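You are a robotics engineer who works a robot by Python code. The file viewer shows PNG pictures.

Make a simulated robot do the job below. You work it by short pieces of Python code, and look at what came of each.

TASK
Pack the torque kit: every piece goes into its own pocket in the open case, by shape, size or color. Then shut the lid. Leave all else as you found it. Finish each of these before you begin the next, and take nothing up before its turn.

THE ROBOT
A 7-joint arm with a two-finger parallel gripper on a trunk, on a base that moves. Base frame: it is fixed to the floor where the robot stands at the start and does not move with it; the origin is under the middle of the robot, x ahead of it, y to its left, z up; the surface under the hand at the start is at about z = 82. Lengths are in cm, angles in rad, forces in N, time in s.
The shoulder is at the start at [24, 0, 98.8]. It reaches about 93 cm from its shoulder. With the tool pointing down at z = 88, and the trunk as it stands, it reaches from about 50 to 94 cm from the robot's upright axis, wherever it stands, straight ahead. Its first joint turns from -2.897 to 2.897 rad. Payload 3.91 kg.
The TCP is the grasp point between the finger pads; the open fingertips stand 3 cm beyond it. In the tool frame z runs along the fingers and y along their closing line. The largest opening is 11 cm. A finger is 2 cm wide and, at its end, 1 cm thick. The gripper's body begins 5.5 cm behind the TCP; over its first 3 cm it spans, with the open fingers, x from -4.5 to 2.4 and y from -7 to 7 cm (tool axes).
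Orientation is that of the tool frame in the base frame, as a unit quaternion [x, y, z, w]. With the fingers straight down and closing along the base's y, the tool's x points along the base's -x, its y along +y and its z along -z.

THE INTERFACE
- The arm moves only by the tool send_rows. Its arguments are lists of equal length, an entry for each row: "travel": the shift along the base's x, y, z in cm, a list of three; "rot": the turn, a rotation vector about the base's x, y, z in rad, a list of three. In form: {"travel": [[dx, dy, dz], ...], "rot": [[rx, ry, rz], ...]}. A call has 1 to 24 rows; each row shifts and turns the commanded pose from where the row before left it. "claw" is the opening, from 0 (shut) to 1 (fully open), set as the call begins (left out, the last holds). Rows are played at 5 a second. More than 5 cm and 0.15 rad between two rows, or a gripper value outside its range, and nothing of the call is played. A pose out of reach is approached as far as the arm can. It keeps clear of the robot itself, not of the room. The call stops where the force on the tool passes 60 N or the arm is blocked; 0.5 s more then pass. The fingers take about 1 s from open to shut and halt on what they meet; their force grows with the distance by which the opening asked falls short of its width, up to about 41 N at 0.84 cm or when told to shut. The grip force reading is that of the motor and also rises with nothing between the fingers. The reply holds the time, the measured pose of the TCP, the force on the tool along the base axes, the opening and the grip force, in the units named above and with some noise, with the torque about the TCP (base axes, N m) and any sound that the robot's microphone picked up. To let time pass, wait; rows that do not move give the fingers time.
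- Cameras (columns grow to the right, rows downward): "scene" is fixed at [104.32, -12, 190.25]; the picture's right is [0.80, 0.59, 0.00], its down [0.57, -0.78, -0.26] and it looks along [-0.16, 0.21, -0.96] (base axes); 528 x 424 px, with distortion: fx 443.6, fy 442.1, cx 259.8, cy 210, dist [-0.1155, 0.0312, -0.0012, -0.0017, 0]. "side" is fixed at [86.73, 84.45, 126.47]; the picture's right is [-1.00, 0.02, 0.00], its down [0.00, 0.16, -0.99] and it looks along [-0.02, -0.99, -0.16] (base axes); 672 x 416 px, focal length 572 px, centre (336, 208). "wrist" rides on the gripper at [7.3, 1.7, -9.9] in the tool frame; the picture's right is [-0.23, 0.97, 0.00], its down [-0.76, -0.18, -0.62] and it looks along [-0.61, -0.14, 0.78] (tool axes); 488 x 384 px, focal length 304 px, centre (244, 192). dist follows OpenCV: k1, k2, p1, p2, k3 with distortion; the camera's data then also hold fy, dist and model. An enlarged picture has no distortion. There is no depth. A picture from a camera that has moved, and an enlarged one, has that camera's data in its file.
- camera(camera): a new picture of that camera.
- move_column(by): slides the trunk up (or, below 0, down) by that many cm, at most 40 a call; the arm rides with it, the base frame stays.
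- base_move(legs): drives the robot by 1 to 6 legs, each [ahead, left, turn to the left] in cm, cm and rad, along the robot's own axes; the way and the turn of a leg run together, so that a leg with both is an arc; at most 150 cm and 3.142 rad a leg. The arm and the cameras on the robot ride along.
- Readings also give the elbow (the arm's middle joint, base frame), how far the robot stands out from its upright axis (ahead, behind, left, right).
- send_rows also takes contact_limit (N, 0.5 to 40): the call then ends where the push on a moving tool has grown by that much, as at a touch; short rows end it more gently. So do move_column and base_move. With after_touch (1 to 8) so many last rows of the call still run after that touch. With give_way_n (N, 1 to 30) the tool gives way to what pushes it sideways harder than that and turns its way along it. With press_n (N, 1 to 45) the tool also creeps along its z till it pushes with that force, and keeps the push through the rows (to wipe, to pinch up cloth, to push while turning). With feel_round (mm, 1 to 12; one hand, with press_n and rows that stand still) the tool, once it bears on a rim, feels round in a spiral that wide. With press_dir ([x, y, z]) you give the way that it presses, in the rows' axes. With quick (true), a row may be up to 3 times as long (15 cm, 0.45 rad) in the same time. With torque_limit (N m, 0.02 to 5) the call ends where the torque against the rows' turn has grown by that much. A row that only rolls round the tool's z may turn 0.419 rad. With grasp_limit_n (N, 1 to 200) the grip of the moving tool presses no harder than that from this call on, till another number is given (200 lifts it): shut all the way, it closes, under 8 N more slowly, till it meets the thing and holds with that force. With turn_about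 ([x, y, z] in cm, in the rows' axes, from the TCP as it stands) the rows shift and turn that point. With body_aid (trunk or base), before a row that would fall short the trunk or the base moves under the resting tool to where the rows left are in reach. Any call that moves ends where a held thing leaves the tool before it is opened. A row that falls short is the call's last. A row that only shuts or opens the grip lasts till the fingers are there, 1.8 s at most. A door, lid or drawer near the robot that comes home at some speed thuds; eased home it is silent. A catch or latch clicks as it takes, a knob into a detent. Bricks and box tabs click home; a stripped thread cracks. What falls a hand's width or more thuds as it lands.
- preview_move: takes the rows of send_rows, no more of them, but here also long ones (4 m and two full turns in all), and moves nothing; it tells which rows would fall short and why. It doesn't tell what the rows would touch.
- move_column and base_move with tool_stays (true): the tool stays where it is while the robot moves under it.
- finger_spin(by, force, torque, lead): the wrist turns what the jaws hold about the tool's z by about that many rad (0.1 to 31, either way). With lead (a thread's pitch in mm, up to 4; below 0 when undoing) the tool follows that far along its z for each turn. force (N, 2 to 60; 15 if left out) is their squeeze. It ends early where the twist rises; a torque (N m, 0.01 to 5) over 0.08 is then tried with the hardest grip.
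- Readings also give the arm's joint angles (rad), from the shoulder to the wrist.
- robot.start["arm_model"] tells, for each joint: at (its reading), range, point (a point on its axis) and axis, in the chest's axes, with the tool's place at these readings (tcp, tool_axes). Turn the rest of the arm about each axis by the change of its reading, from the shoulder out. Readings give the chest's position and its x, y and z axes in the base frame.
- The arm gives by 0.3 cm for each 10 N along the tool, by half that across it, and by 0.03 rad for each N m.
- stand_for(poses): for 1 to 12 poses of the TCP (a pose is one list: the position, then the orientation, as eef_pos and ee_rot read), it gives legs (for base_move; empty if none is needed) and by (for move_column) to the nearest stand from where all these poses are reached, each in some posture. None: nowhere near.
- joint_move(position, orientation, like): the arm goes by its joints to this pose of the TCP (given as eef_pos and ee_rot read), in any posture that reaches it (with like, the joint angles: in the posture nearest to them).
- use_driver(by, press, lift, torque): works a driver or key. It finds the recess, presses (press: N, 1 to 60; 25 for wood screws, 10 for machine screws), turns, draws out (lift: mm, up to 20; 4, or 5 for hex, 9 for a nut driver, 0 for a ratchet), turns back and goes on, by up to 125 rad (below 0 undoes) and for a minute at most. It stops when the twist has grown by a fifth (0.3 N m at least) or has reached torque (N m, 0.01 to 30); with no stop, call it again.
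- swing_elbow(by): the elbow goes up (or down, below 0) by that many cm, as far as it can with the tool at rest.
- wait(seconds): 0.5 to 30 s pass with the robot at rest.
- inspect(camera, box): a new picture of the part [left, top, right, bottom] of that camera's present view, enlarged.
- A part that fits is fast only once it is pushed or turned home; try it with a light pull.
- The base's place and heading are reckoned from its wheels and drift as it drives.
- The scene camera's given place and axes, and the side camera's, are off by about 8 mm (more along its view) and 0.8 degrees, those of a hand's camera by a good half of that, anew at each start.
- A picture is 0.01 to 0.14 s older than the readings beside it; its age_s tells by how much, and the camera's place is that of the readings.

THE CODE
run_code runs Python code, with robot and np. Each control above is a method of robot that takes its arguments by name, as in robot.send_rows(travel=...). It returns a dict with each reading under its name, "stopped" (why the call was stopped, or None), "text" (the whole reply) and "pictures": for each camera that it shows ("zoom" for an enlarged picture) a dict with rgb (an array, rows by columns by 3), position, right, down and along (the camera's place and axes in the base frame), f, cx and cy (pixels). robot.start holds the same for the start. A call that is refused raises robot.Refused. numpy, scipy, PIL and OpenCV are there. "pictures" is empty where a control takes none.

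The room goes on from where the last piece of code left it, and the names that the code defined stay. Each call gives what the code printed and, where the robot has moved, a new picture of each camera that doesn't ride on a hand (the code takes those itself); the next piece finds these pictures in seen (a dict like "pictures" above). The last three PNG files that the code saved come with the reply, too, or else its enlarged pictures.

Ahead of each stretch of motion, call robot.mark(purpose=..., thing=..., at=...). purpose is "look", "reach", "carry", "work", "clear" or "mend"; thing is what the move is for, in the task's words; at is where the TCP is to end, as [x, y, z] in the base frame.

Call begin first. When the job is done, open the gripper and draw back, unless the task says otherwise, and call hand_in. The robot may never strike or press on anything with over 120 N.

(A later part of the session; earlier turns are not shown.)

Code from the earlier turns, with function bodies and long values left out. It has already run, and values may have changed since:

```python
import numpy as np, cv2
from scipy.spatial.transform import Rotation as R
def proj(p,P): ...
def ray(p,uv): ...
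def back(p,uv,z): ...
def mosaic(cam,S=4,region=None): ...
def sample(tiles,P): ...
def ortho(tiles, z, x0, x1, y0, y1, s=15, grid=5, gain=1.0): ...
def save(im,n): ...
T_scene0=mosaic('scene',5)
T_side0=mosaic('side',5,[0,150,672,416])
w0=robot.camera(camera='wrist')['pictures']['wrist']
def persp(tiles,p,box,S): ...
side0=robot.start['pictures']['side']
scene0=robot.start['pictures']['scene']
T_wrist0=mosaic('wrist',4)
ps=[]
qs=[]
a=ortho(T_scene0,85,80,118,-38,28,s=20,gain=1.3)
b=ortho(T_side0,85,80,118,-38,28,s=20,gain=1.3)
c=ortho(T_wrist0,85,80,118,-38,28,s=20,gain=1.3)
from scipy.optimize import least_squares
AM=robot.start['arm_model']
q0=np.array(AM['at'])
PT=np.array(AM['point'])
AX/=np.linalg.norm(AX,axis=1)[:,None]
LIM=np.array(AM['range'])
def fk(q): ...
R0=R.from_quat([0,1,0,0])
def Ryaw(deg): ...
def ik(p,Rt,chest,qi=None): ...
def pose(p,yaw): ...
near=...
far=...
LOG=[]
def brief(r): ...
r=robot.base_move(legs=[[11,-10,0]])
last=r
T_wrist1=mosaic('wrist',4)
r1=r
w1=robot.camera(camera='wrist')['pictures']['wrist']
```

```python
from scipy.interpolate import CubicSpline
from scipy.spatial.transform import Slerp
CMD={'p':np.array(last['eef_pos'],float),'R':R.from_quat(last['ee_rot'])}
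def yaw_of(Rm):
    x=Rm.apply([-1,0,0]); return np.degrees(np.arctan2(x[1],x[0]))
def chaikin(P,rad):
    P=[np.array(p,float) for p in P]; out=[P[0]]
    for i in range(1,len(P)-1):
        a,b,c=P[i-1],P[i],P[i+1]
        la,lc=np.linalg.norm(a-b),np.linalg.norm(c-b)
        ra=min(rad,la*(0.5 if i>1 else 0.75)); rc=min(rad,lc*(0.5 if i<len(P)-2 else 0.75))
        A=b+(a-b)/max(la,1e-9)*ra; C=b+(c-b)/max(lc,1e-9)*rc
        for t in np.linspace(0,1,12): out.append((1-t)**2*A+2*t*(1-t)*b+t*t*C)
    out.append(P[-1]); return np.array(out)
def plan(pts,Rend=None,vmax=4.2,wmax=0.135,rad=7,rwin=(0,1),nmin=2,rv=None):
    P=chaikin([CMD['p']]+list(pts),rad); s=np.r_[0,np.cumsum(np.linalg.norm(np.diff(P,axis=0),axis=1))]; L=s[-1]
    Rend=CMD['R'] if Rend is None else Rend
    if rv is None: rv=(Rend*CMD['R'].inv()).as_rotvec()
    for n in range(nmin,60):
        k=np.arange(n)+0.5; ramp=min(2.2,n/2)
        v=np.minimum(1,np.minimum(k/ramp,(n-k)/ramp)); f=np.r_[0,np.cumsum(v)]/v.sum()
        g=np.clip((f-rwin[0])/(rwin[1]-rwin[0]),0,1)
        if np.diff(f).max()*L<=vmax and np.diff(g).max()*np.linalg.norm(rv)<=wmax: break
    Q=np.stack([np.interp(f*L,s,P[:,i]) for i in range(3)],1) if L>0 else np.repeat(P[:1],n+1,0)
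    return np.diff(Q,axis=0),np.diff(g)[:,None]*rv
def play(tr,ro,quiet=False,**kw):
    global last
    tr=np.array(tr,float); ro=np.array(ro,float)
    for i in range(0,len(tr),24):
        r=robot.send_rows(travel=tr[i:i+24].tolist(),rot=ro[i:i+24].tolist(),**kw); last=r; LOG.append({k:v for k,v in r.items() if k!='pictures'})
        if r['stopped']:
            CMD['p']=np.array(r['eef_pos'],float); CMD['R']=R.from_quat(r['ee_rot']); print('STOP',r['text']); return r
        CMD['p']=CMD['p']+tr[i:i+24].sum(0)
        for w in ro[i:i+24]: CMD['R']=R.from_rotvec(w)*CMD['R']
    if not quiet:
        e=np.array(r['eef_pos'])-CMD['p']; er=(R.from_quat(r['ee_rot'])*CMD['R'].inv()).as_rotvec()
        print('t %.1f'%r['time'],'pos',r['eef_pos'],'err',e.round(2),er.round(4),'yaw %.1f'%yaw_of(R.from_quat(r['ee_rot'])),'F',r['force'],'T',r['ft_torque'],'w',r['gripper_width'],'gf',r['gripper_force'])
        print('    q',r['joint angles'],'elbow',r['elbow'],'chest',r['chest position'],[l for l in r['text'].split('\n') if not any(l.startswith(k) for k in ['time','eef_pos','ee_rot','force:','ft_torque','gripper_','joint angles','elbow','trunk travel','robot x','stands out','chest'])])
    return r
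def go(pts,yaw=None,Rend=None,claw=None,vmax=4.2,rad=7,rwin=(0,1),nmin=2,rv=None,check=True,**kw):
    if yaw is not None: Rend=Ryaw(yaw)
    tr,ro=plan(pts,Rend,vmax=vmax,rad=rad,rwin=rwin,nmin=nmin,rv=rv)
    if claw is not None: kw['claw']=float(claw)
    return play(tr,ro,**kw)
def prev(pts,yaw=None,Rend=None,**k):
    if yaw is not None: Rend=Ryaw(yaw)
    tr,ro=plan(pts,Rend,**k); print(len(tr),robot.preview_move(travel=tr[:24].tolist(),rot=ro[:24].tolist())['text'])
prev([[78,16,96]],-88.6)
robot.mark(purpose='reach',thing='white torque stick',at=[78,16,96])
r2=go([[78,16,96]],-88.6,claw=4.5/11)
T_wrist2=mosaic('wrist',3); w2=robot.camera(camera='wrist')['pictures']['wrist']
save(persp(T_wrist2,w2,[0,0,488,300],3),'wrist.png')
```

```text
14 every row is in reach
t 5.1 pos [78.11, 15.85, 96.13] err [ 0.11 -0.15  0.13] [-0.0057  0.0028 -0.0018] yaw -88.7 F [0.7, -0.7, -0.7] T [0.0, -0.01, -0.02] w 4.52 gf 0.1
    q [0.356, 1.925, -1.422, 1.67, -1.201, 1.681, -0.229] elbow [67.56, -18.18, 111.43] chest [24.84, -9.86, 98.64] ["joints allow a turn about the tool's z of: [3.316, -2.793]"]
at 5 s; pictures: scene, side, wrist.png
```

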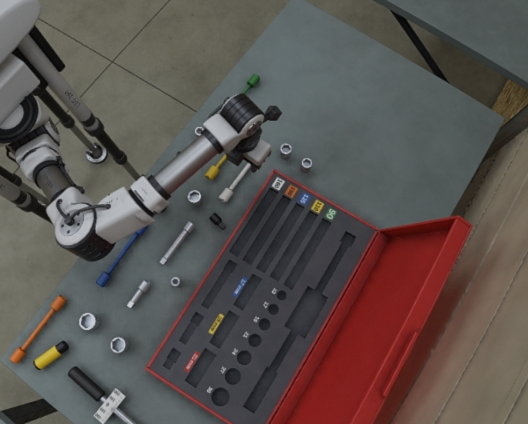

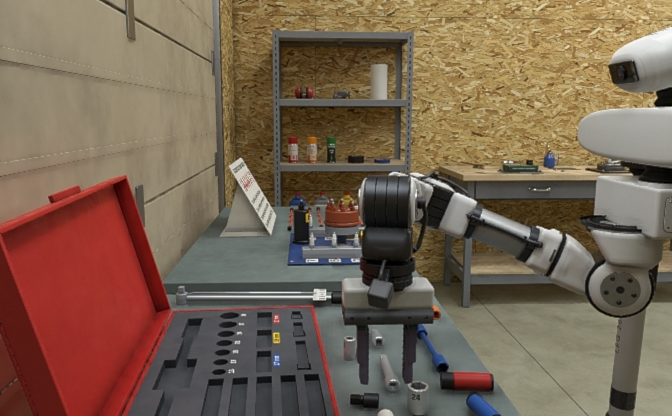

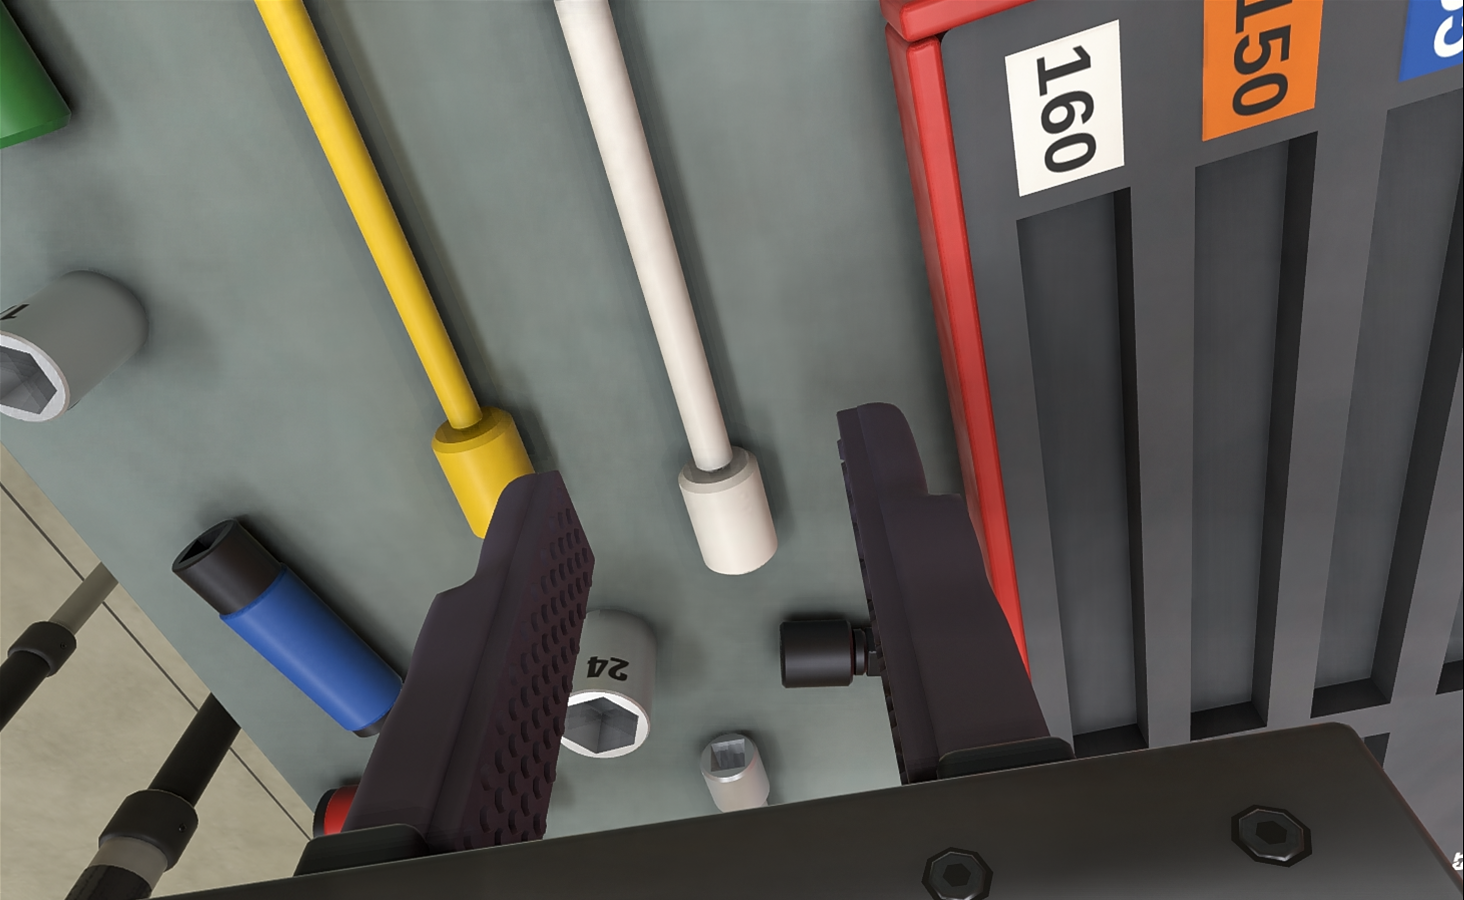

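```python
def camR(p): return R.from_matrix(np.stack([p['right'],p['down'],p['along']],1))
def withpose(p,pos,Rm):
    q=dict(p); M=Rm.as_matrix(); q['position']=pos; q['right'],q['down'],q['along']=M[:,0],M[:,1],M[:,2]; return q
def corr(p,d,noise=None,base=None):
    Rc=camR(p); pos=p['position']+Rc.apply(d[:3]); Rm=Rc*R.from_rotvec(d[3:6])
    if noise is not None:
        c=p['position']+12*p['along']; Rn=R.from_rotvec(noise[3:6]); pos=c+Rn.apply(pos-c)+noise[:3]; Rm=Rn*Rm
    if base is not None:
        Rb=R.from_rotvec([0,0,base[2]]); pos=Rb.apply(pos)+np.array([base[0],base[1],0]); Rm=Rb*Rm
    return withpose(p,pos,Rm)
sceneP=dict(scene0); sceneP.pop('dist'); sceneP.pop('fy')
def o85(cam,c,r_): return proj(cam,np.array([118-r_/20,28-c/20,85.]))
def o82(cam,c,r_): return proj(cam,np.array([125-r_/12,35-c/12,82.]))
obs=[]
SC={'160TL':(208,597),'160TR':(587,563),'160BR':(591,610),'160BL':(212,643),'150TL':(201,521),'150TR':(581,488),'150BR':(585,535),'150BL':(205,568),
'135TL':(194,446),'135TR':(574,412),'135BR':(578,460),'135BL':(198,493),'90TL':(181,295),'90TR':(561,262),'90BR':(565,309),'90BL':(185,343),
'l17TL':(604,406),'l17TR':(777,391),'l17BR':(781,442),'l17BL':(609,457),'l19TR':(979,371),'l19BR':(983,427),'l21TR':(1181,351),'l21BR':(1186,411),'adTR':(1191,496),'adBR':(1194,532),
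'wTL':(492,102),'wTR':(710,83),'wBR':(719,193),'wBL':(501,212),'hTR':(1113,74),'hBR':(1118,132),'c13':(611,285),'c21':(852,264),'c30':(1145,238.5)}
for k,v in SC.items(): obs.append(('S',k,o85(sceneP,*v)))
for k,v in {'160TR':(630,555),'160BR':(634,603),'90TR':(602,252),'90BR':(606,300),'l17TL':(646,397),'l17TR':(821,380),'l17BR':(826,431),'l17BL':(651,448),'l21TR':(1233,335),'l21BR':(1238,395),'adTR':(1243,481),'adBR':(1246,517),'wTL':(531,92),'wTR':(752,70),'wBR':(762,181),'wBL':(541,203),'hTR':(1162,55),'hBR':(1168,114),'c13':(653,275),'c21':(897,250.5),'c30':(1195.5,221)}.items(): obs.append(('D',k,o85(side0,*v)))
for k,v in {'160TL':(240,582),'160TR':(626,544),'160BR':(630,594),'160BL':(244,630),'135TL':(226,428),'135TR':(613,390),'135BR':(617,439),'135BL':(230,477),'l17TL':(643,384),'l17TR':(819,367),'l17BR':(823,419),'l17BL':(647,436),'l19TR':(1026,344),'l19BR':(1030,401)}.items(): obs.append(('w0',k,o85(w0,*v)))
for k,v in {'s24':(622,497),'s17':(861,258),'s27':(94,714),'s21':(1070,572),'s19':(1069,651)}.items(): obs.append(('w0',k,np.array(v)/3))
for k,v in {'160BR':(712,548),'160TR':(726,578),'90BR':(785,722),'90TR':(793,744),'90BL':(1075,657),'90TL':(1077,682),'l17BR':(601,680),'l17TR':(613,705),'l17BL':(733,650),'l17TL':(739,675),'c13':(754,738),'c30':(407,815),'c21':(591,774),'s24':(755,270),'s13':(451,515),'s27':(123,558),'s21':(1272,371)}.items(): obs.append(('w1',k,np.array(v)/3))
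for k,v in {'160BL':(1016,220),'160TL':(1130,187),'160TR':(1148,747),'150BL':(1195,167),'150TL':(1318,131),'150BR':(1191,740),'150TR':(1267,726),'135BL':(1387,110),'135BR':(1310,716),'135TR':(1389,702),'s24':(603,722)}.items(): obs.append(('w2',k,np.array(v)/3))
for k,v in {'s24':(1112,463),'s13':(838,272),'s27':(844,135),'s30':(1012,131)}.items(): obs.append(('D',k,np.array([140,270])+np.array(v)/4))
for k,v in {'s24':(362,648),'s17':(180,772),'s13':(600,528),'s27':(841,547),'s21':(66,512),'s19':(66,432),'s30':(846,662)}.items(): obs.append(('S',k,o82(sceneP,*v)))
names=sorted({o[1] for o in obs}); 
P0=np.array([back(sceneP,[o for o in obs if o[0]=='S' and o[1]==n][0][2],85.5) for n in names])
def unpack(x):
    return dict(S=x[0:6],D=x[6:12],H=x[12:18],b0=x[18:21],n=x[21:39].reshape(3,6),zf=x[39],P=x[40:].reshape(-1,3))
def cams(u):
    return {'S':corr(sceneP,u['S']),'D':corr(side0,u['D']),'w0':corr(w0,u['H'],u['n'][0],u['b0']),'w1':corr(w1,u['H'],u['n'][1]),'w2':corr(w2,u['H'],u['n'][2])}
sg=lambda a,b:np.array([a]*3+[b]*3)
def res(x):
    u=unpack(x); C=cams(u); out=[]
    for c,k,uv in obs: out.append((proj(C[c],u['P'][names.index(k)])-uv)/0.3)
    out+= [u['S']/sg(1.0,.012),u['D']/sg(1.0,.012),u['H']/sg(.35,.006),u['b0']/np.array([.5,.5,.008]),(u['n']/sg(.05,.002)).ravel()]
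    out.append(np.array([(u['P'][i,2]-u['zf'])/0.01 for i,n in enumerate(names) if n[0]!='s']))
    return np.concatenate(out)
x0=np.r_[np.zeros(39),85.3,P0.ravel()]
s=least_squares(res,x0); U=unpack(s.x); cov=np.linalg.inv(s.jac.T@s.jac); sd=unpack(np.sqrt(np.diag(cov)))
np.set_printoptions(suppress=True,precision=3,linewidth=160)
for k in ['S','D','H','b0','n','zf']: print(k,U[k],sd[k])
print('rms',np.sqrt(np.mean(s.fun[:2*len(obs)]**2))*0.3)
for i,n in enumerate(names):
    if n[0]=='s' or n[:3]=='160': print(n,U['P'][i],sd['P'][i])
```

```text
S [-0.633  0.013 -0.156 -0.004 -0.005 -0.002] [0.525 0.491 0.435 0.004 0.005 0.004]
D [ 0.241  0.024 -0.602 -0.003  0.008  0.   ] [0.389 0.339 0.375 0.001 0.004 0.002]
H [ 0.299 -0.454 -0.328  0.013  0.003 -0.002] [0.118 0.232 0.253 0.002 0.003 0.004]
b0 [ 0.127  0.067 -0.002] [0.124 0.206 0.003]
n [[ 0.001  0.001  0.037  0.     0.    -0.   ]
 [-0.01  -0.003 -0.054 -0.001  0.001  0.001]
 [ 0.01   0.001  0.016 -0.    -0.001 -0.001]] [[0.05  0.05  0.046 0.002 0.002 0.002]
 [0.05  0.05  0.045 0.002 0.002 0.002]
 [0.05  0.05  0.049 0.002 0.002 0.002]]
zf 85.00107628848535 0.3608915320265433
rms 0.17842697886129102
160BL [85.072 16.378 85.001] [0.098 0.101 0.361]
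160BR [86.844 -2.619 85.   ] [0.094 0.097 0.361]
160TL [87.509 16.584 85.001] [0.103 0.105 0.361]
160TR [89.196 -2.379 85.001] [0.096 0.102 0.361]
s13 [ 81.076 -16.03   85.561] [0.12  0.122 0.362]
s17 [61.378 17.776 85.532] [0.125 0.127 0.392]
s19 [88.736 27.068 85.245] [0.153 0.142 0.377]
s21 [82.242 27.127 85.353] [0.14  0.131 0.376]
s24 [71.496  3.146 85.48 ] [0.078 0.08  0.354]
s27 [ 79.665 -35.492  85.581] [0.191 0.196 0.364]
s30 [ 70.388 -35.905  85.621] [0.199 0.214 0.369]
at 5 s; pictures: none, as the robot has not moved
```

```python
T_side2=mosaic('side',6,[320,290,460,416])
def tool(r): return np.array(r['eef_pos'],float),R.from_quat(r['ee_rot'])
def draw(im,cam,box,S,segs,col=(0,255,0)):
    im=np.ascontiguousarray(im)
    for a,b in segs:
        uv=(proj(cam,np.array([a,b]))-np.array(box[:2]))*S-0.5
        if np.abs(uv).max()<1e4: cv2.line(im,tuple((uv[0]*16).round().astype(int)),tuple((uv[1]*16).round().astype(int)),col,1,cv2.LINE_AA,4)
    return im
def fingersegs(r):
    p,Rt=tool(r); w=r['gripper_width']/2; segs=[]
    for s_ in (1,-1):
        c=[np.array([a,s_*b,3]) for a,b in [(1,w),(1,w+1),(-1,w+1),(-1,w)]]
        for i in range(4):
            segs.append((p+Rt.apply(c[i]),p+Rt.apply(c[(i+1)%4]))); segs.append((p+Rt.apply(c[i]),p+Rt.apply(c[i]-[0,0,2])))
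    return segs
C=cams(U)
box=[345,335,435,400]
im=persp(T_side2,side0,box,14); im=(255*(im/255.)**(1/1.6)).astype(np.uint8)
save(draw(im,C['D'],box,14,fingersegs(r2)),'a.png')
box=[140,110,340,220]
im=persp(T_wrist2,w2,box,7); im=(255*(im/255.)**(1/1.6)).astype(np.uint8)
save(draw(im,C['w2'],box,7,fingersegs(r2)),'b.png')
box=[90,100,410,230]
im=persp(T_wrist1,w1,box,5); im=(255*(im/255.)**(1/1.6)).astype(np.uint8)
save(draw(im,C['w1'],box,5,fingersegs(r1)),'c.png')
```

```text
at 5 s; pictures: a.png, b.png, c.png
```

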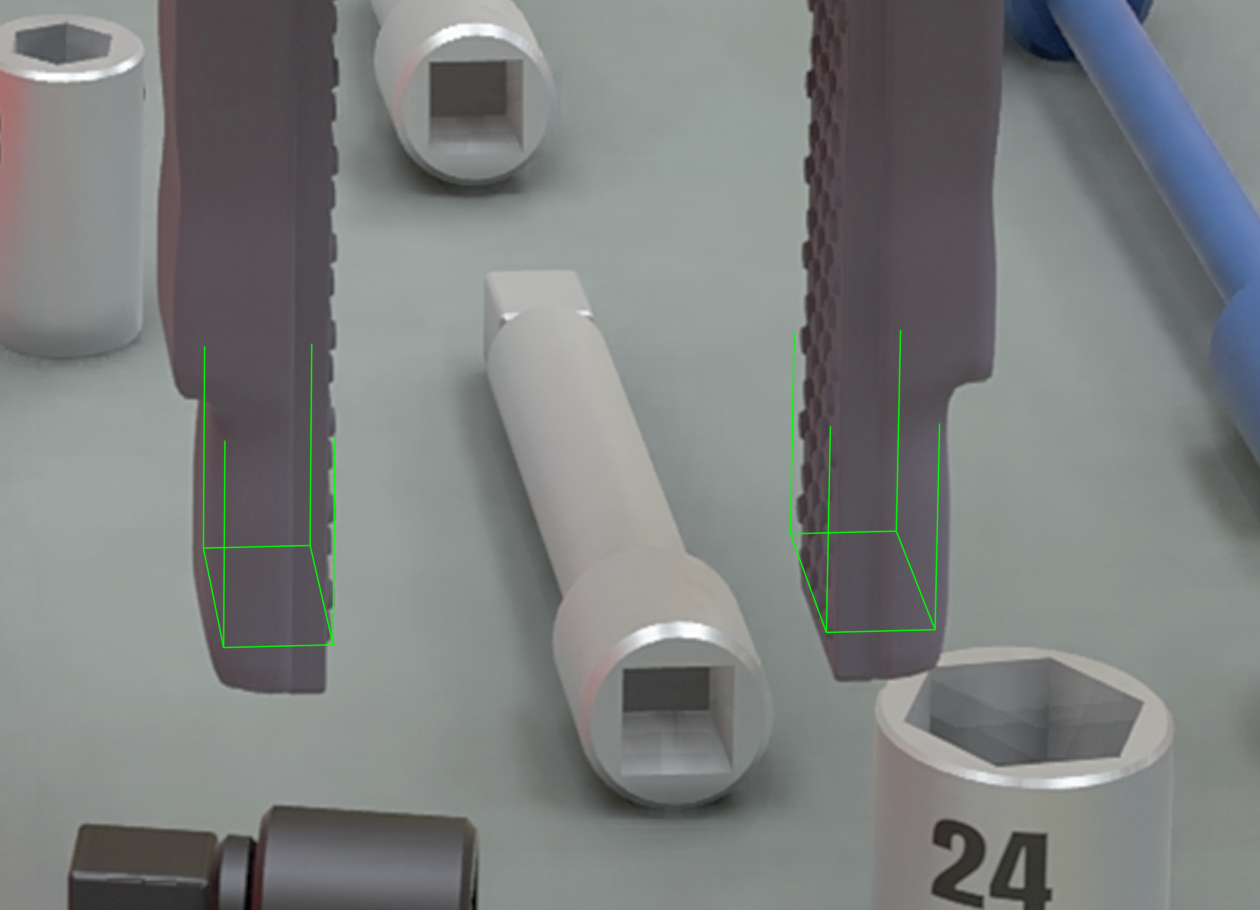

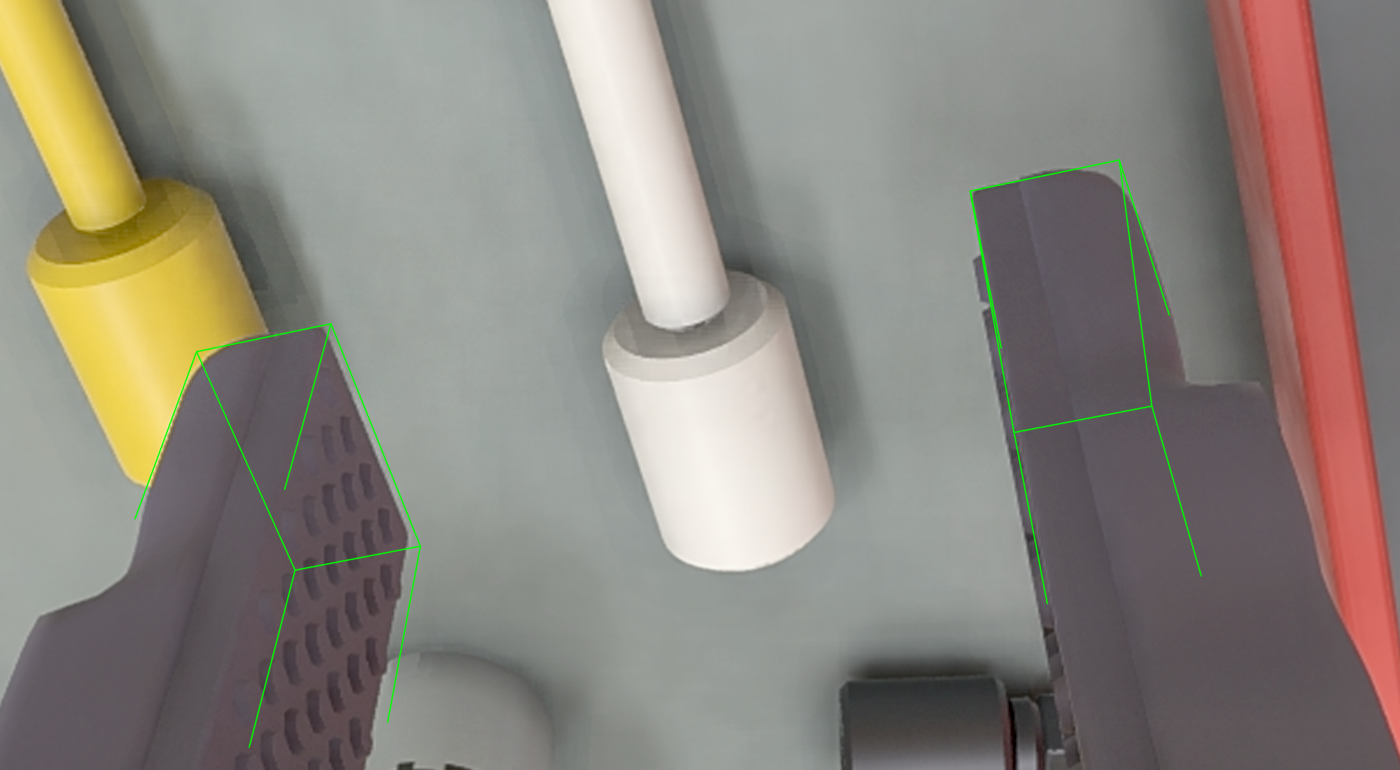

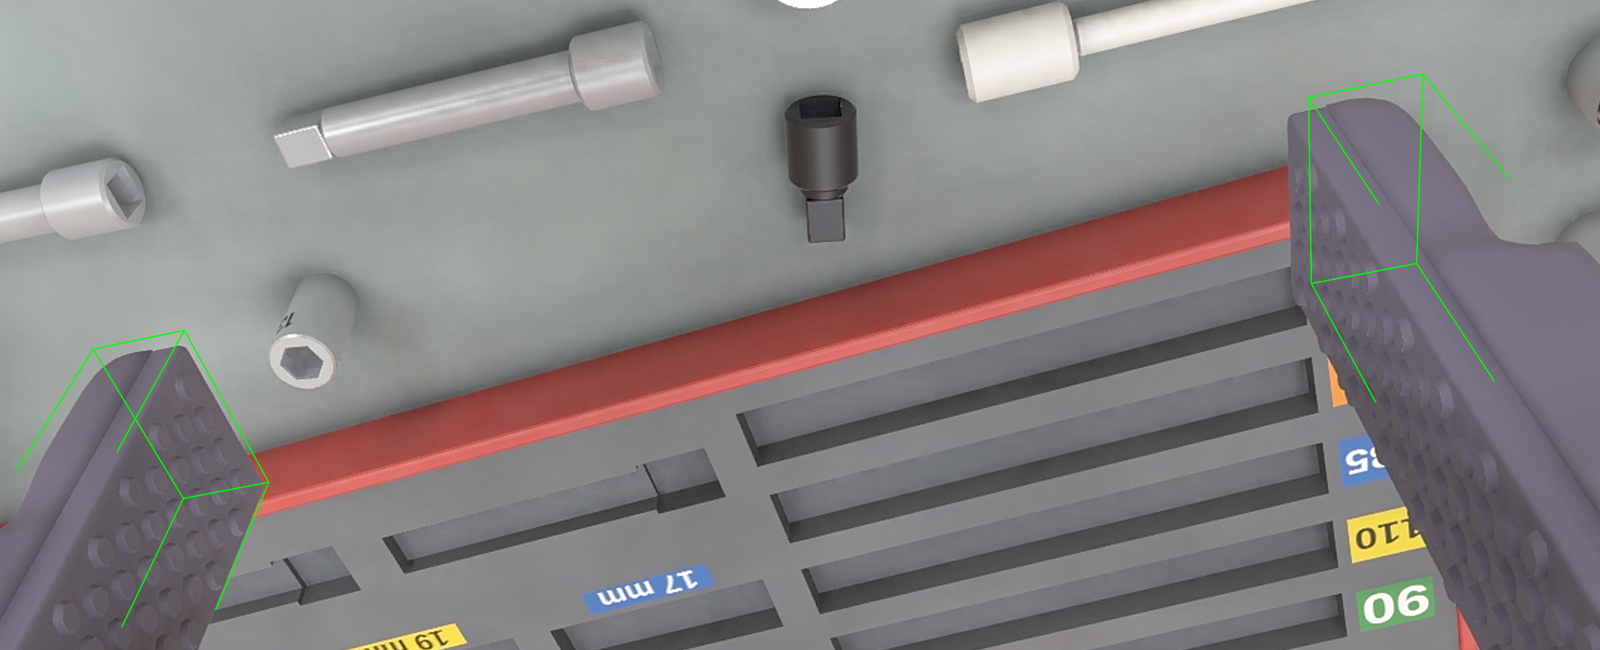

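```python
# nominal hand-eye from the readings
he=[]
for rr,ww in [(robot.start,w0),(r1,w1),(r2,w2)]:
    p,Rt=tool(rr); he.append((Rt.inv().apply(ww['position']-p),Rt.inv()*camR(ww))); print(he[-1][0],he[-1][1].as_rotvec())
HEp=np.mean([h[0] for h in he],0); HER=R.concatenate([h[1] for h in he]).mean()
camT=withpose(w0,HEp,HER)   # nominal camera in the tool frame
def toolof(p):
    Rt=camR(p)*HER.inv(); return p['position']-Rt.apply(HEp),Rt
fobs=[((1,-1),4.52,np.array([140,110])+np.array([326,325])/7),((-1,-1),4.52,np.array([140,110])+np.array([410,540])/7),((1,1),4.52,np.array([140,110])+np.array([972,191])/7),
((1,-1),11.0,np.array([90,100])+np.array([185,345])/5),((-1,-1),11.0,np.array([90,100])+np.array([264,488])/5),((1,1),11.0,np.array([90,100])+np.array([1288,115])/5),((-1,1),11.0,np.array([90,100])+np.array([1293,292])/5)]
sobs=[((1,1),np.array([345,335])+np.array([326,692])/14),((1,-1),np.array([345,335])+np.array([835,681])/14),((-1,-1),np.array([345,335])+np.array([801,585])/14)]
def fres(H,fg,n2,Dc):
    out=[]; c=corr(camT,H)
    for (a,b),w,uv in fobs: out.append((proj(c,np.array([a*(1+fg[0]),b*(w/2+fg[1]),3+fg[2]]))-uv)/0.4)
    p,Rt=toolof(corr(w2,np.zeros(6),n2))
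    for (a,b),uv in sobs: out.append((proj(Dc,p+Rt.apply([a*(1+fg[0]),b*(4.52/2+fg[1]),3+fg[2]]))-uv)/0.2)
    out.append((fg-np.array([0,0.04,0]))/np.array([0.06,0.05,0.02]))
    return np.concatenate(out)
def res2(x):
    u=unpack(x[:-3]); return np.r_[res(x[:-3]),fres(u['H'],x[-3:],u['n'][2],corr(side0,u['D']))]
s2=least_squares(res2,np.r_[s.x,0,0,0]); U=unpack(s2.x[:-3]); cov=np.linalg.inv(s2.jac.T@s2.jac); sd=unpack(np.sqrt(np.diag(cov))[:-3])
for k in ['S','D','H','b0','n','zf']: print(k,U[k],sd[k])
print(s2.x[-3:],s2.fun[-23:])
for i,n in enumerate(names):
    if n[0]=='s' or n[:3]=='160': print(n,U['P'][i],sd['P'][i])
```

```text
[ 7.37   1.81  -9.835] [-0.477 -0.6    1.723]
[ 7.313  1.649 -9.915] [-0.481 -0.604  1.726]
[ 7.426  1.741 -9.877] [-0.478 -0.602  1.727]
S [-0.743 -0.087 -0.601 -0.002 -0.003 -0.002] [0.51  0.478 0.262 0.004 0.005 0.002]
D [ 0.168 -0.591 -0.825 -0.005  0.009  0.   ] [0.188 0.126 0.235 0.001 0.002 0.001]
H [ 0.315 -0.511 -0.734  0.008  0.003 -0.   ] [0.033 0.031 0.053 0.002 0.002 0.001]
b0 [ 0.209  0.103 -0.001] [0.113 0.197 0.002]
n [[ 0.002  0.001  0.039  0.     0.001 -0.   ]
 [ 0.033  0.015 -0.046 -0.     0.001  0.002]
 [-0.033 -0.017  0.004 -0.002 -0.001 -0.002]] [[0.05  0.05  0.045 0.002 0.002 0.002]
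 [0.046 0.046 0.045 0.002 0.001 0.001]
 [0.046 0.046 0.047 0.002 0.002 0.002]]
zf 85.48351716836083 0.08537691949786326
[-0.018  0.084  0.001] [-0.502  0.122  0.391 -0.643 -0.045  0.083 -0.35  -0.482  0.626 -0.106  0.084  0.164 -0.303 -0.544 -0.183  0.093  0.143 -0.262 -0.193 -1.133 -0.302  0.874
  0.069]
160BL [85.08  16.558 85.483] [0.058 0.058 0.086]
160BR [86.817 -2.469 85.482] [0.074 0.083 0.085]
160TL [87.501 16.756 85.483] [0.063 0.06  0.086]
160TR [89.177 -2.23  85.483] [0.074 0.085 0.085]
s13 [ 81.036 -15.872  86.014] [0.087 0.108 0.095]
s17 [61.345 17.949 85.952] [0.08  0.076 0.174]
s19 [88.74  27.228 85.727] [0.102 0.088 0.134]
s21 [82.239 27.285 85.795] [0.088 0.08  0.129]
s24 [71.485  3.298 85.89 ] [0.054 0.063 0.078]
s27 [ 79.614 -35.319  85.999] [0.118 0.162 0.101]
s30 [ 70.346 -35.729  86.064] [0.129 0.179 0.119]
at 5 s; pictures: none, as the robot has not moved
```

```python
Rt0=R.from_matrix(np.array(AM['tool_axes']).T)
HER=Rt0.inv()*camR(w0); HEp=np.array([7.33,1.70,-9.89]); camT=withpose(w0,HEp,HER)
Sc=corr(sceneP,U['S']); zf=U['zf']
def W85(c,r_): return back(Sc,o85(sceneP,c,r_),zf)
a_,b_=W85(212,643),W85(1194,532)
O=W85(591,610); d_=W85(181,295)-W85(561,262)+W85(212,643)-W85(591,610); th=np.arctan2(d_[1],d_[0])-np.pi/2
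print(O,np.degrees(th))
CASE=np.array([O[0],O[1],zf,th])
def c2w(P,case=None):
    case=CASE if case is None else case; P=np.asarray(P,float)
    if P.shape[-1]==2: P=np.concatenate([P,np.zeros(P.shape[:-1]+(1,))],-1)
    c,s_=np.cos(case[3]),np.sin(case[3])
    return np.stack([case[0]+c*P[...,0]-s_*P[...,1],case[1]+s_*P[...,0]+c*P[...,1],case[2]+P[...,2]],-1)
def w2c(P,case=None):
    case=CASE if case is None else case; d=np.asarray(P,float)-case[:3]; c,s_=np.cos(case[3]),np.sin(case[3])
    return np.stack([c*d[...,0]+s_*d[...,1],-s_*d[...,0]+c*d[...,1],d[...,2]],-1)
RI={'160':((208,597),(591,610)),'150':((201,521),(585,535)),'135':((194,446),(578,460)),'110':((188,370),(572,384)),'90':((181,295),(565,309)),
'l17':((604,406),(781,442)),'l19':((806,386),(983,427)),'l21':((1009,366),(1186,411)),
'eLh':((616,542),(671,583)),'eLs':((670,541),(871,560)),'eSh':((906,517),(960,557)),'eSs':((957,517),(1061,544)),'adh':((1098,500),(1153,541)),'ads':((1149,500),(1194,532)),
'wh':((167,157),(231,210)),'ws1':((227,162),(498,177)),'ww':((492,102),(719,193)),'ws2':((714,120),(911,141)),'wg':((907,93),(1118,132))}
RECT={}
for k,(tl,br) in RI.items():
    A,B=w2c(W85(*tl)),w2c(W85(*br)); RECT[k]=np.array([B[0],A[0],B[1],A[1]])  # X0,X1,Y0,Y1
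CIRC={}
for k,(c,r_,rad) in {'13':(611,285,22.5),'17':(686.5,278.5,25),'19':(767,271.5,27.3),'21':(852,264,30),'24':(942.5,256.5,33),'27':(1040,248,36.5),'30':(1145,238.5,40.5)}.items():
    A=w2c(W85(c,r_)); CIRC[k]=np.array([A[0],A[1],rad/20])
OPEN={'eLh':[2],'eLs':[3],'eSh':[2],'eSs':[3],'adh':[2],'ads':[3],'wh':[2],'ws1':[2,3],'ww':[2,3],'ws2':[2,3],'wg':[3]}
def edgepts(step=0.4,skip=()):
    E=[]  # (kind,name,side/angle, X,Y, nx,ny) inward normal
    for k,(X0,X1,Y0,Y1) in RECT.items():
        if k in skip: continue
        for sd_ in range(4):
            if sd_ in OPEN.get(k,[]) and k!='ww': continue
            if sd_<2:
                for y in np.arange(Y0+0.35,Y1-0.3,step*(2 if Y1-Y0>7 else 1)): E.append((k,sd_,[X0,X1][sd_],y,[1,-1][sd_],0))
            else:
                for x in np.arange(X0+0.3,X1-0.25,step*0.6):
                    if k=='ww' and abs(x-(X0+X1)/2)<1.25: continue
                    E.append((k,sd_,x,[Y0,Y1][sd_-2],0,[1,-1][sd_-2]))
    for k,(X,Y,rr) in CIRC.items():
        if k in skip: continue
        for a in np.arange(0,2*np.pi,np.pi/10): E.append((k,-1,X+rr*np.cos(a),Y+rr*np.sin(a),-np.cos(a),-np.sin(a)))
    return E
from scipy.ndimage import gaussian_filter1d
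def measure(tiles,cam,E,case=None,win=0.25,minc=0.12):
    A=np.array([e[2:] for e in E],float); t=np.arange(-win-0.1,win+0.1001,0.01)
    prof=0
    for o in (-0.08,0,0.08):
        Pc=A[:,None,:2]+t[None,:,None]*A[:,None,2:]+o*np.stack([-A[:,3],A[:,2]],1)[:,None,:]
        prof=prof+sample([withpose(tt,cam['position'],camR(cam)) for tt in tiles],c2w(Pc,case)).astype(float)/3
    g=prof.mean(-1); out=[]
    for i,e in enumerate(E):
        if g[i].min()<3: continue
        d=-gaussian_filter1d(g[i],2.0,order=1); j=10+np.argmax(d[10:-10])
        if j<=10 or j>=len(t)-11: continue
        hi=g[i,max(0,j-12):j-5].mean(); lo=g[i,j+3:j+9].min(); col=prof[i,max(0,j-12):j-5].mean(0)
        if (hi-lo)/hi<minc or hi<55 or hi>135 or col.max()-col.min()>0.13*hi or col[0]-col[1]>0.07*hi: continue
        w_=np.clip(d[j-5:j+6]-0.4*d[j],0,None); tj=(w_*t[j-5:j+6]).sum()/w_.sum()
        out.append((i,tj,proj(cam,c2w(A[i,:2]+tj*A[i,2:],case))))
    return out
def backN(cam,uv,z):
    d=cam['along']+((uv[:,0]-cam['cx'])/cam['f'])[:,None]*cam['right']+((uv[:,1]-cam['cy'])/cam['f'])[:,None]*cam['down']
    return cam['position']+d*((z-cam['position'][2])/d[:,2])[:,None]
def fingermask(p,w,uv):
    # True where the gripper hides the pixel
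    c=corr(camT,U['H']); m=np.zeros((384*2,488*2),np.uint8)
    def boxm(x0,x1,y0,y1,z0,z1):
        P=np.array([[x,y,z] for x in (x0,x1) for y in (y0,y1) for z in (z0,z1)]); cv2.fillConvexPoly(m,cv2.convexHull((proj(c,P)*2).astype(np.int32)),1)
    for s_ in (1,-1):
        boxm(-1.15,1.15,s_*(w/2-.1),s_*(w/2+1.2),-5,3.1); boxm(-1.25,1.25,s_*(w/2-.1),s_*(w/2+1.75),-5.5,1)
    cv2.fillConvexPoly(m,np.array([[0,590],[976,455],[976,768],[0,768]]),1)
    u=np.clip((uv*2).astype(int),0,[975,767]); return m[u[:,1],u[:,0]]>0
C=cams(U); TL={'S':T_scene0,'D':T_side0,'w0':T_wrist0,'w1':T_wrist1,'w2':T_wrist2}; WW={'w0':11,'w1':11,'w2':4.52}
def meas_all(C,win):
    E=edgepts(); M={}
    for k in TL:
        m=measure(TL[k],C[k],E,win=win)
        if k in WW:
            h=fingermask(None,WW[k],np.array([a[2] for a in m])); m=[a for a,hh in zip(m,h) if not hh]
        M[k]=m; print(k,len(m),np.median(np.abs([a[1] for a in m])))
    return E,M
E,M=meas_all(C,0.2)
```

```text
[86.844 -2.458 85.484] 5.105744091823686
S 866 0.026117749011813834
D 706 0.03699835165282031
w0 291 0.0331324738996249
w1 632 0.03876805110078199
w2 146 0.0498223312132621
at 5 s; pictures: none, as the robot has not moved
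```

```python
RK=list(RECT); CK=list(CIRC)
def edge_res(E,m,cam,case,rect,circ):
    idx=[a[0] for a in m]; uv=np.array([a[2] for a in m]); Pc=w2c(backN(cam,uv,case[2]),case); out=np.zeros(len(m))
    for n,i in enumerate(idx):
        k,sd_=E[i][:2]
        if sd_<0: out[n]=circ[k][2]-np.hypot(Pc[n,0]-circ[k][0],Pc[n,1]-circ[k][1])
        else: out[n]=(Pc[n,sd_//2]-rect[k][sd_])*(1 if sd_%2==0 else -1)
    return out
sn=[n for n in names if n[0]=='s']
def unp3(x):
    u=dict(S=x[0:6],D=x[6:12],H=x[12:18],b0=x[18:21],n=x[21:39].reshape(3,6),case=x[39:43],fg=x[43:46],bias=x[46:51]); i=51
    u['rect']={k:x[i+4*j:i+4*j+4] for j,k in enumerate(RK)}; i+=4*len(RK)
    u['circ']={k:x[i+3*j:i+3*j+3] for j,k in enumerate(CK)}; i+=3*len(CK)
    u['sp']={k:x[i+3*j:i+3*j+3] for j,k in enumerate(sn)}
    return u
SIG={'S':0.02,'D':0.04,'w0':0.04,'w1':0.035,'w2':0.015}
rob=lambda r_:np.sign(r_)*np.sqrt(4*np.log1p(r_*r_/4))
def res3(x):
    u=unp3(x); C=cams(u); out=[]
    for j,k in enumerate(M): out.append(0.5*rob((edge_res(E,M[k],C[k],u['case'],u['rect'],u['circ'])-u['bias'][j])/SIG[k]))
    for c,k,uv in obs:
        if k[0]=='s': out.append((proj(C[c],u['sp'][k])-uv)/0.25)
    out+=[u['S']/sg(1.0,.012),u['D']/sg(1.0,.012),u['H']/sg(.5,.008),u['b0']/np.array([.5,.5,.008]),(u['n']/sg(.02,.0007)).ravel(),u['bias']/0.01]
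    out.append(fres(u['H'],u['fg'],u['n'][2],C['D']))
    out.append(np.array([u['rect']['160'][0],u['rect']['160'][2]])/0.001)
    out.append(np.concatenate([u['rect'][k]-RECT[k] for k in RK])/1.0)
    return np.concatenate(out)
x3=np.r_[s2.x[:39],CASE,s2.x[-3:],np.zeros(5),np.concatenate([RECT[k] for k in RK]),np.concatenate([CIRC[k] for k in CK]),np.concatenate([U['P'][names.index(k)] for k in sn])]
import time
for it in range(2):
    t_=time.time(); s3=least_squares(res3,x3,x_scale='jac',max_nfev=8); x3=s3.x; U=unp3(x3); CASE=U['case'].copy(); RECT={k:v.copy() for k,v in U['rect'].items()}; CIRC={k:v.copy() for k,v in U['circ'].items()}
    C=cams(U); print(time.time()-t_,s3.cost)
    if it==0: E,M=meas_all(C,0.1)
sd=unp3(np.sqrt(np.diag(np.linalg.inv(s3.jac.T@s3.jac))))
np.set_printoptions(precision=4)
for k in ['S','D','H','b0','n','case','fg','bias']: print(k,U[k],sd[k])
np.set_printoptions(precision=3)
for k in M: print(k,np.median(np.abs(edge_res(E,M[k],C[k],CASE,RECT,CIRC))))
for k,v in RECT.items(): print(k,v,'w %.2f l %.2f cX %.2f cY %.2f'%(v[1]-v[0],v[3]-v[2],(v[0]+v[1])/2,(v[2]+v[3])/2))
for k,v in CIRC.items(): print(k,v,2*v[2])
print(U['sp'])
```

```text
4.402169466018677 75.33305521478535
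S 878 0.0018363251878387714
D 711 0.004558032929127929
w0 301 0.006224826270279399
w1 639 0.003360364807337546
w2 149 0.00555069973179006
2.4184792041778564 72.43764061459767
S [-0.9312  0.3494 -1.0895  0.001  -0.0008 -0.0024] [0.2787 0.2189 0.1558 0.002  0.0025 0.0015]
D [ 0.1042 -0.527  -1.0829 -0.0036  0.0088 -0.0015] [0.1122 0.0538 0.1349 0.0003 0.0014 0.0004]
H [ 0.3457 -0.5548 -0.776   0.0081  0.0028  0.0004] [0.0184 0.019  0.0457 0.0007 0.001  0.0011]
b0 [ 0.1291  0.171  -0.002 ] [0.0506 0.1071 0.0011]
n [[ 0.0002  0.0003  0.0215  0.     -0.0003 -0.    ]
 [ 0.0027  0.0178 -0.0181  0.0001  0.0008  0.0009]
 [-0.0027 -0.0181 -0.0041 -0.0006  0.0001 -0.0006]] [[0.02   0.02   0.0187 0.0006 0.0006 0.0007]
 [0.0187 0.0188 0.0181 0.0006 0.0006 0.0006]
 [0.0187 0.0188 0.019  0.0007 0.0006 0.0006]]
case [86.86   -2.5444 85.386   0.0893] [0.0339 0.0371 0.0376 0.0015]
fg [-0.0155  0.0896  0.0012] [0.0091 0.012  0.02  ]
bias [-0.0011  0.0036  0.0019  0.0002 -0.0045] [0.0048 0.0052 0.0058 0.0051 0.0053]
S 0.0017650157475870287
D 0.004616170989709012
w0 0.00600696358724574
w1 0.0034772195114118887
w2 0.005367275713707542
160 [-0.     2.45   0.    19.204] w 2.45 l 19.20 cX 1.23 cY 9.60
150 [ 3.806  6.256 -0.001 19.203] w 2.45 l 19.20 cX 5.03 cY 9.60
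135 [ 7.61  10.061 -0.002 19.201] w 2.45 l 19.20 cX 8.84 cY 9.60
110 [11.409 13.864 -0.002 19.199] w 2.46 l 19.20 cX 12.64 cY 9.60
90 [15.213 17.671 -0.003 19.2  ] w 2.46 l 19.20 cX 16.44 cY 9.60
l17 [  7.63   10.241 -10.213  -1.517] w 2.61 l 8.70 cX 8.94 cY -5.87
l19 [  7.511  10.362 -20.424 -11.727] w 2.85 l 8.70 cX 8.94 cY -16.08
l21 [  7.386  10.478 -30.638 -21.94 ] w 3.09 l 8.70 cX 8.93 cY -26.29
eLh [ 1.055  3.403 -4.104 -1.516] w 2.35 l 2.59 cX 2.23 cY -2.81
eLs [  1.285   3.177 -14.216  -4.236] w 1.89 l 9.98 cX 2.23 cY -9.23
eSh [  1.056   3.405 -18.63  -16.134] w 2.35 l 2.50 cX 2.23 cY -17.38
eSs [  1.281   3.174 -23.826 -18.653] w 1.89 l 5.17 cX 2.23 cY -21.24
adh [  1.048   3.395 -28.333 -25.848] w 2.35 l 2.48 cX 2.22 cY -27.09
ads [  1.278   3.167 -30.533 -28.31 ] w 1.89 l 2.22 cX 2.22 cY -29.42
wh [21.65  24.639 16.2   19.299] w 2.99 l 3.10 cX 23.14 cY 17.75
ws1 [22.202 24.091  2.762 16.192] w 1.89 l 13.43 cX 23.15 cY 9.48
ww [20.352 25.948 -8.212  2.787] w 5.60 l 11.00 cX 23.15 cY -2.71
ws2 [ 22.203  24.096 -17.983  -8.249] w 1.89 l 9.73 cX 23.15 cY -13.12
wg [ 21.653  24.647 -28.436 -17.991] w 2.99 l 10.45 cX 23.15 cY -23.21
13 [16.243 -2.413  1.136] 2.2728073625327947
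17 [16.243 -6.218  1.257] 2.5143207447704423
19 [ 16.242 -10.262   1.377] 2.7540190661285755
21 [ 16.243 -14.547   1.497] 2.994420610711771
24 [ 16.242 -19.121   1.666] 3.331281712210301
27 [ 16.242 -24.037   1.835] 3.6703359207661195
30 [ 16.242 -29.324   2.035] 4.0705975671440875
{'s13': array([ 81.082, -15.967,  85.925]), 's17': array([61.297, 18.005, 85.916]), 's19': array([88.819, 27.304, 85.656]), 's21': array([82.294, 27.358, 85.739]), 's24': array([71.501,  3.298, 85.824]), 's27': array([ 79.646, -35.512,  85.872]), 's30': array([ 70.415, -35.887,  86.062])}
at 5 s; pictures: none, as the robot has not moved
```

```python
def ct(tiles,cam): return [withpose(t,cam['position'],camR(cam)) for t in tiles]
TS=ct(T_scene0,C['S']); TD=ct(T_side0,C['D']); TW1=ct(T_wrist1,C['w1']); TW2=ct(T_wrist2,C['w2']); TW0=ct(T_wrist0,C['w0'])
save(ortho(TS,83.1,57,92,-6,44,s=30,gain=1.2),'a.png')
save(ortho(TS,83.1,57,96,-57,-1,s=27,gain=1.2),'b.png')
save(ortho(TW1,83.1,57,92,-6,44,s=30,gain=1.0),'c.png')
```

```text
at 5 s; pictures: a.png, b.png, c.png
```

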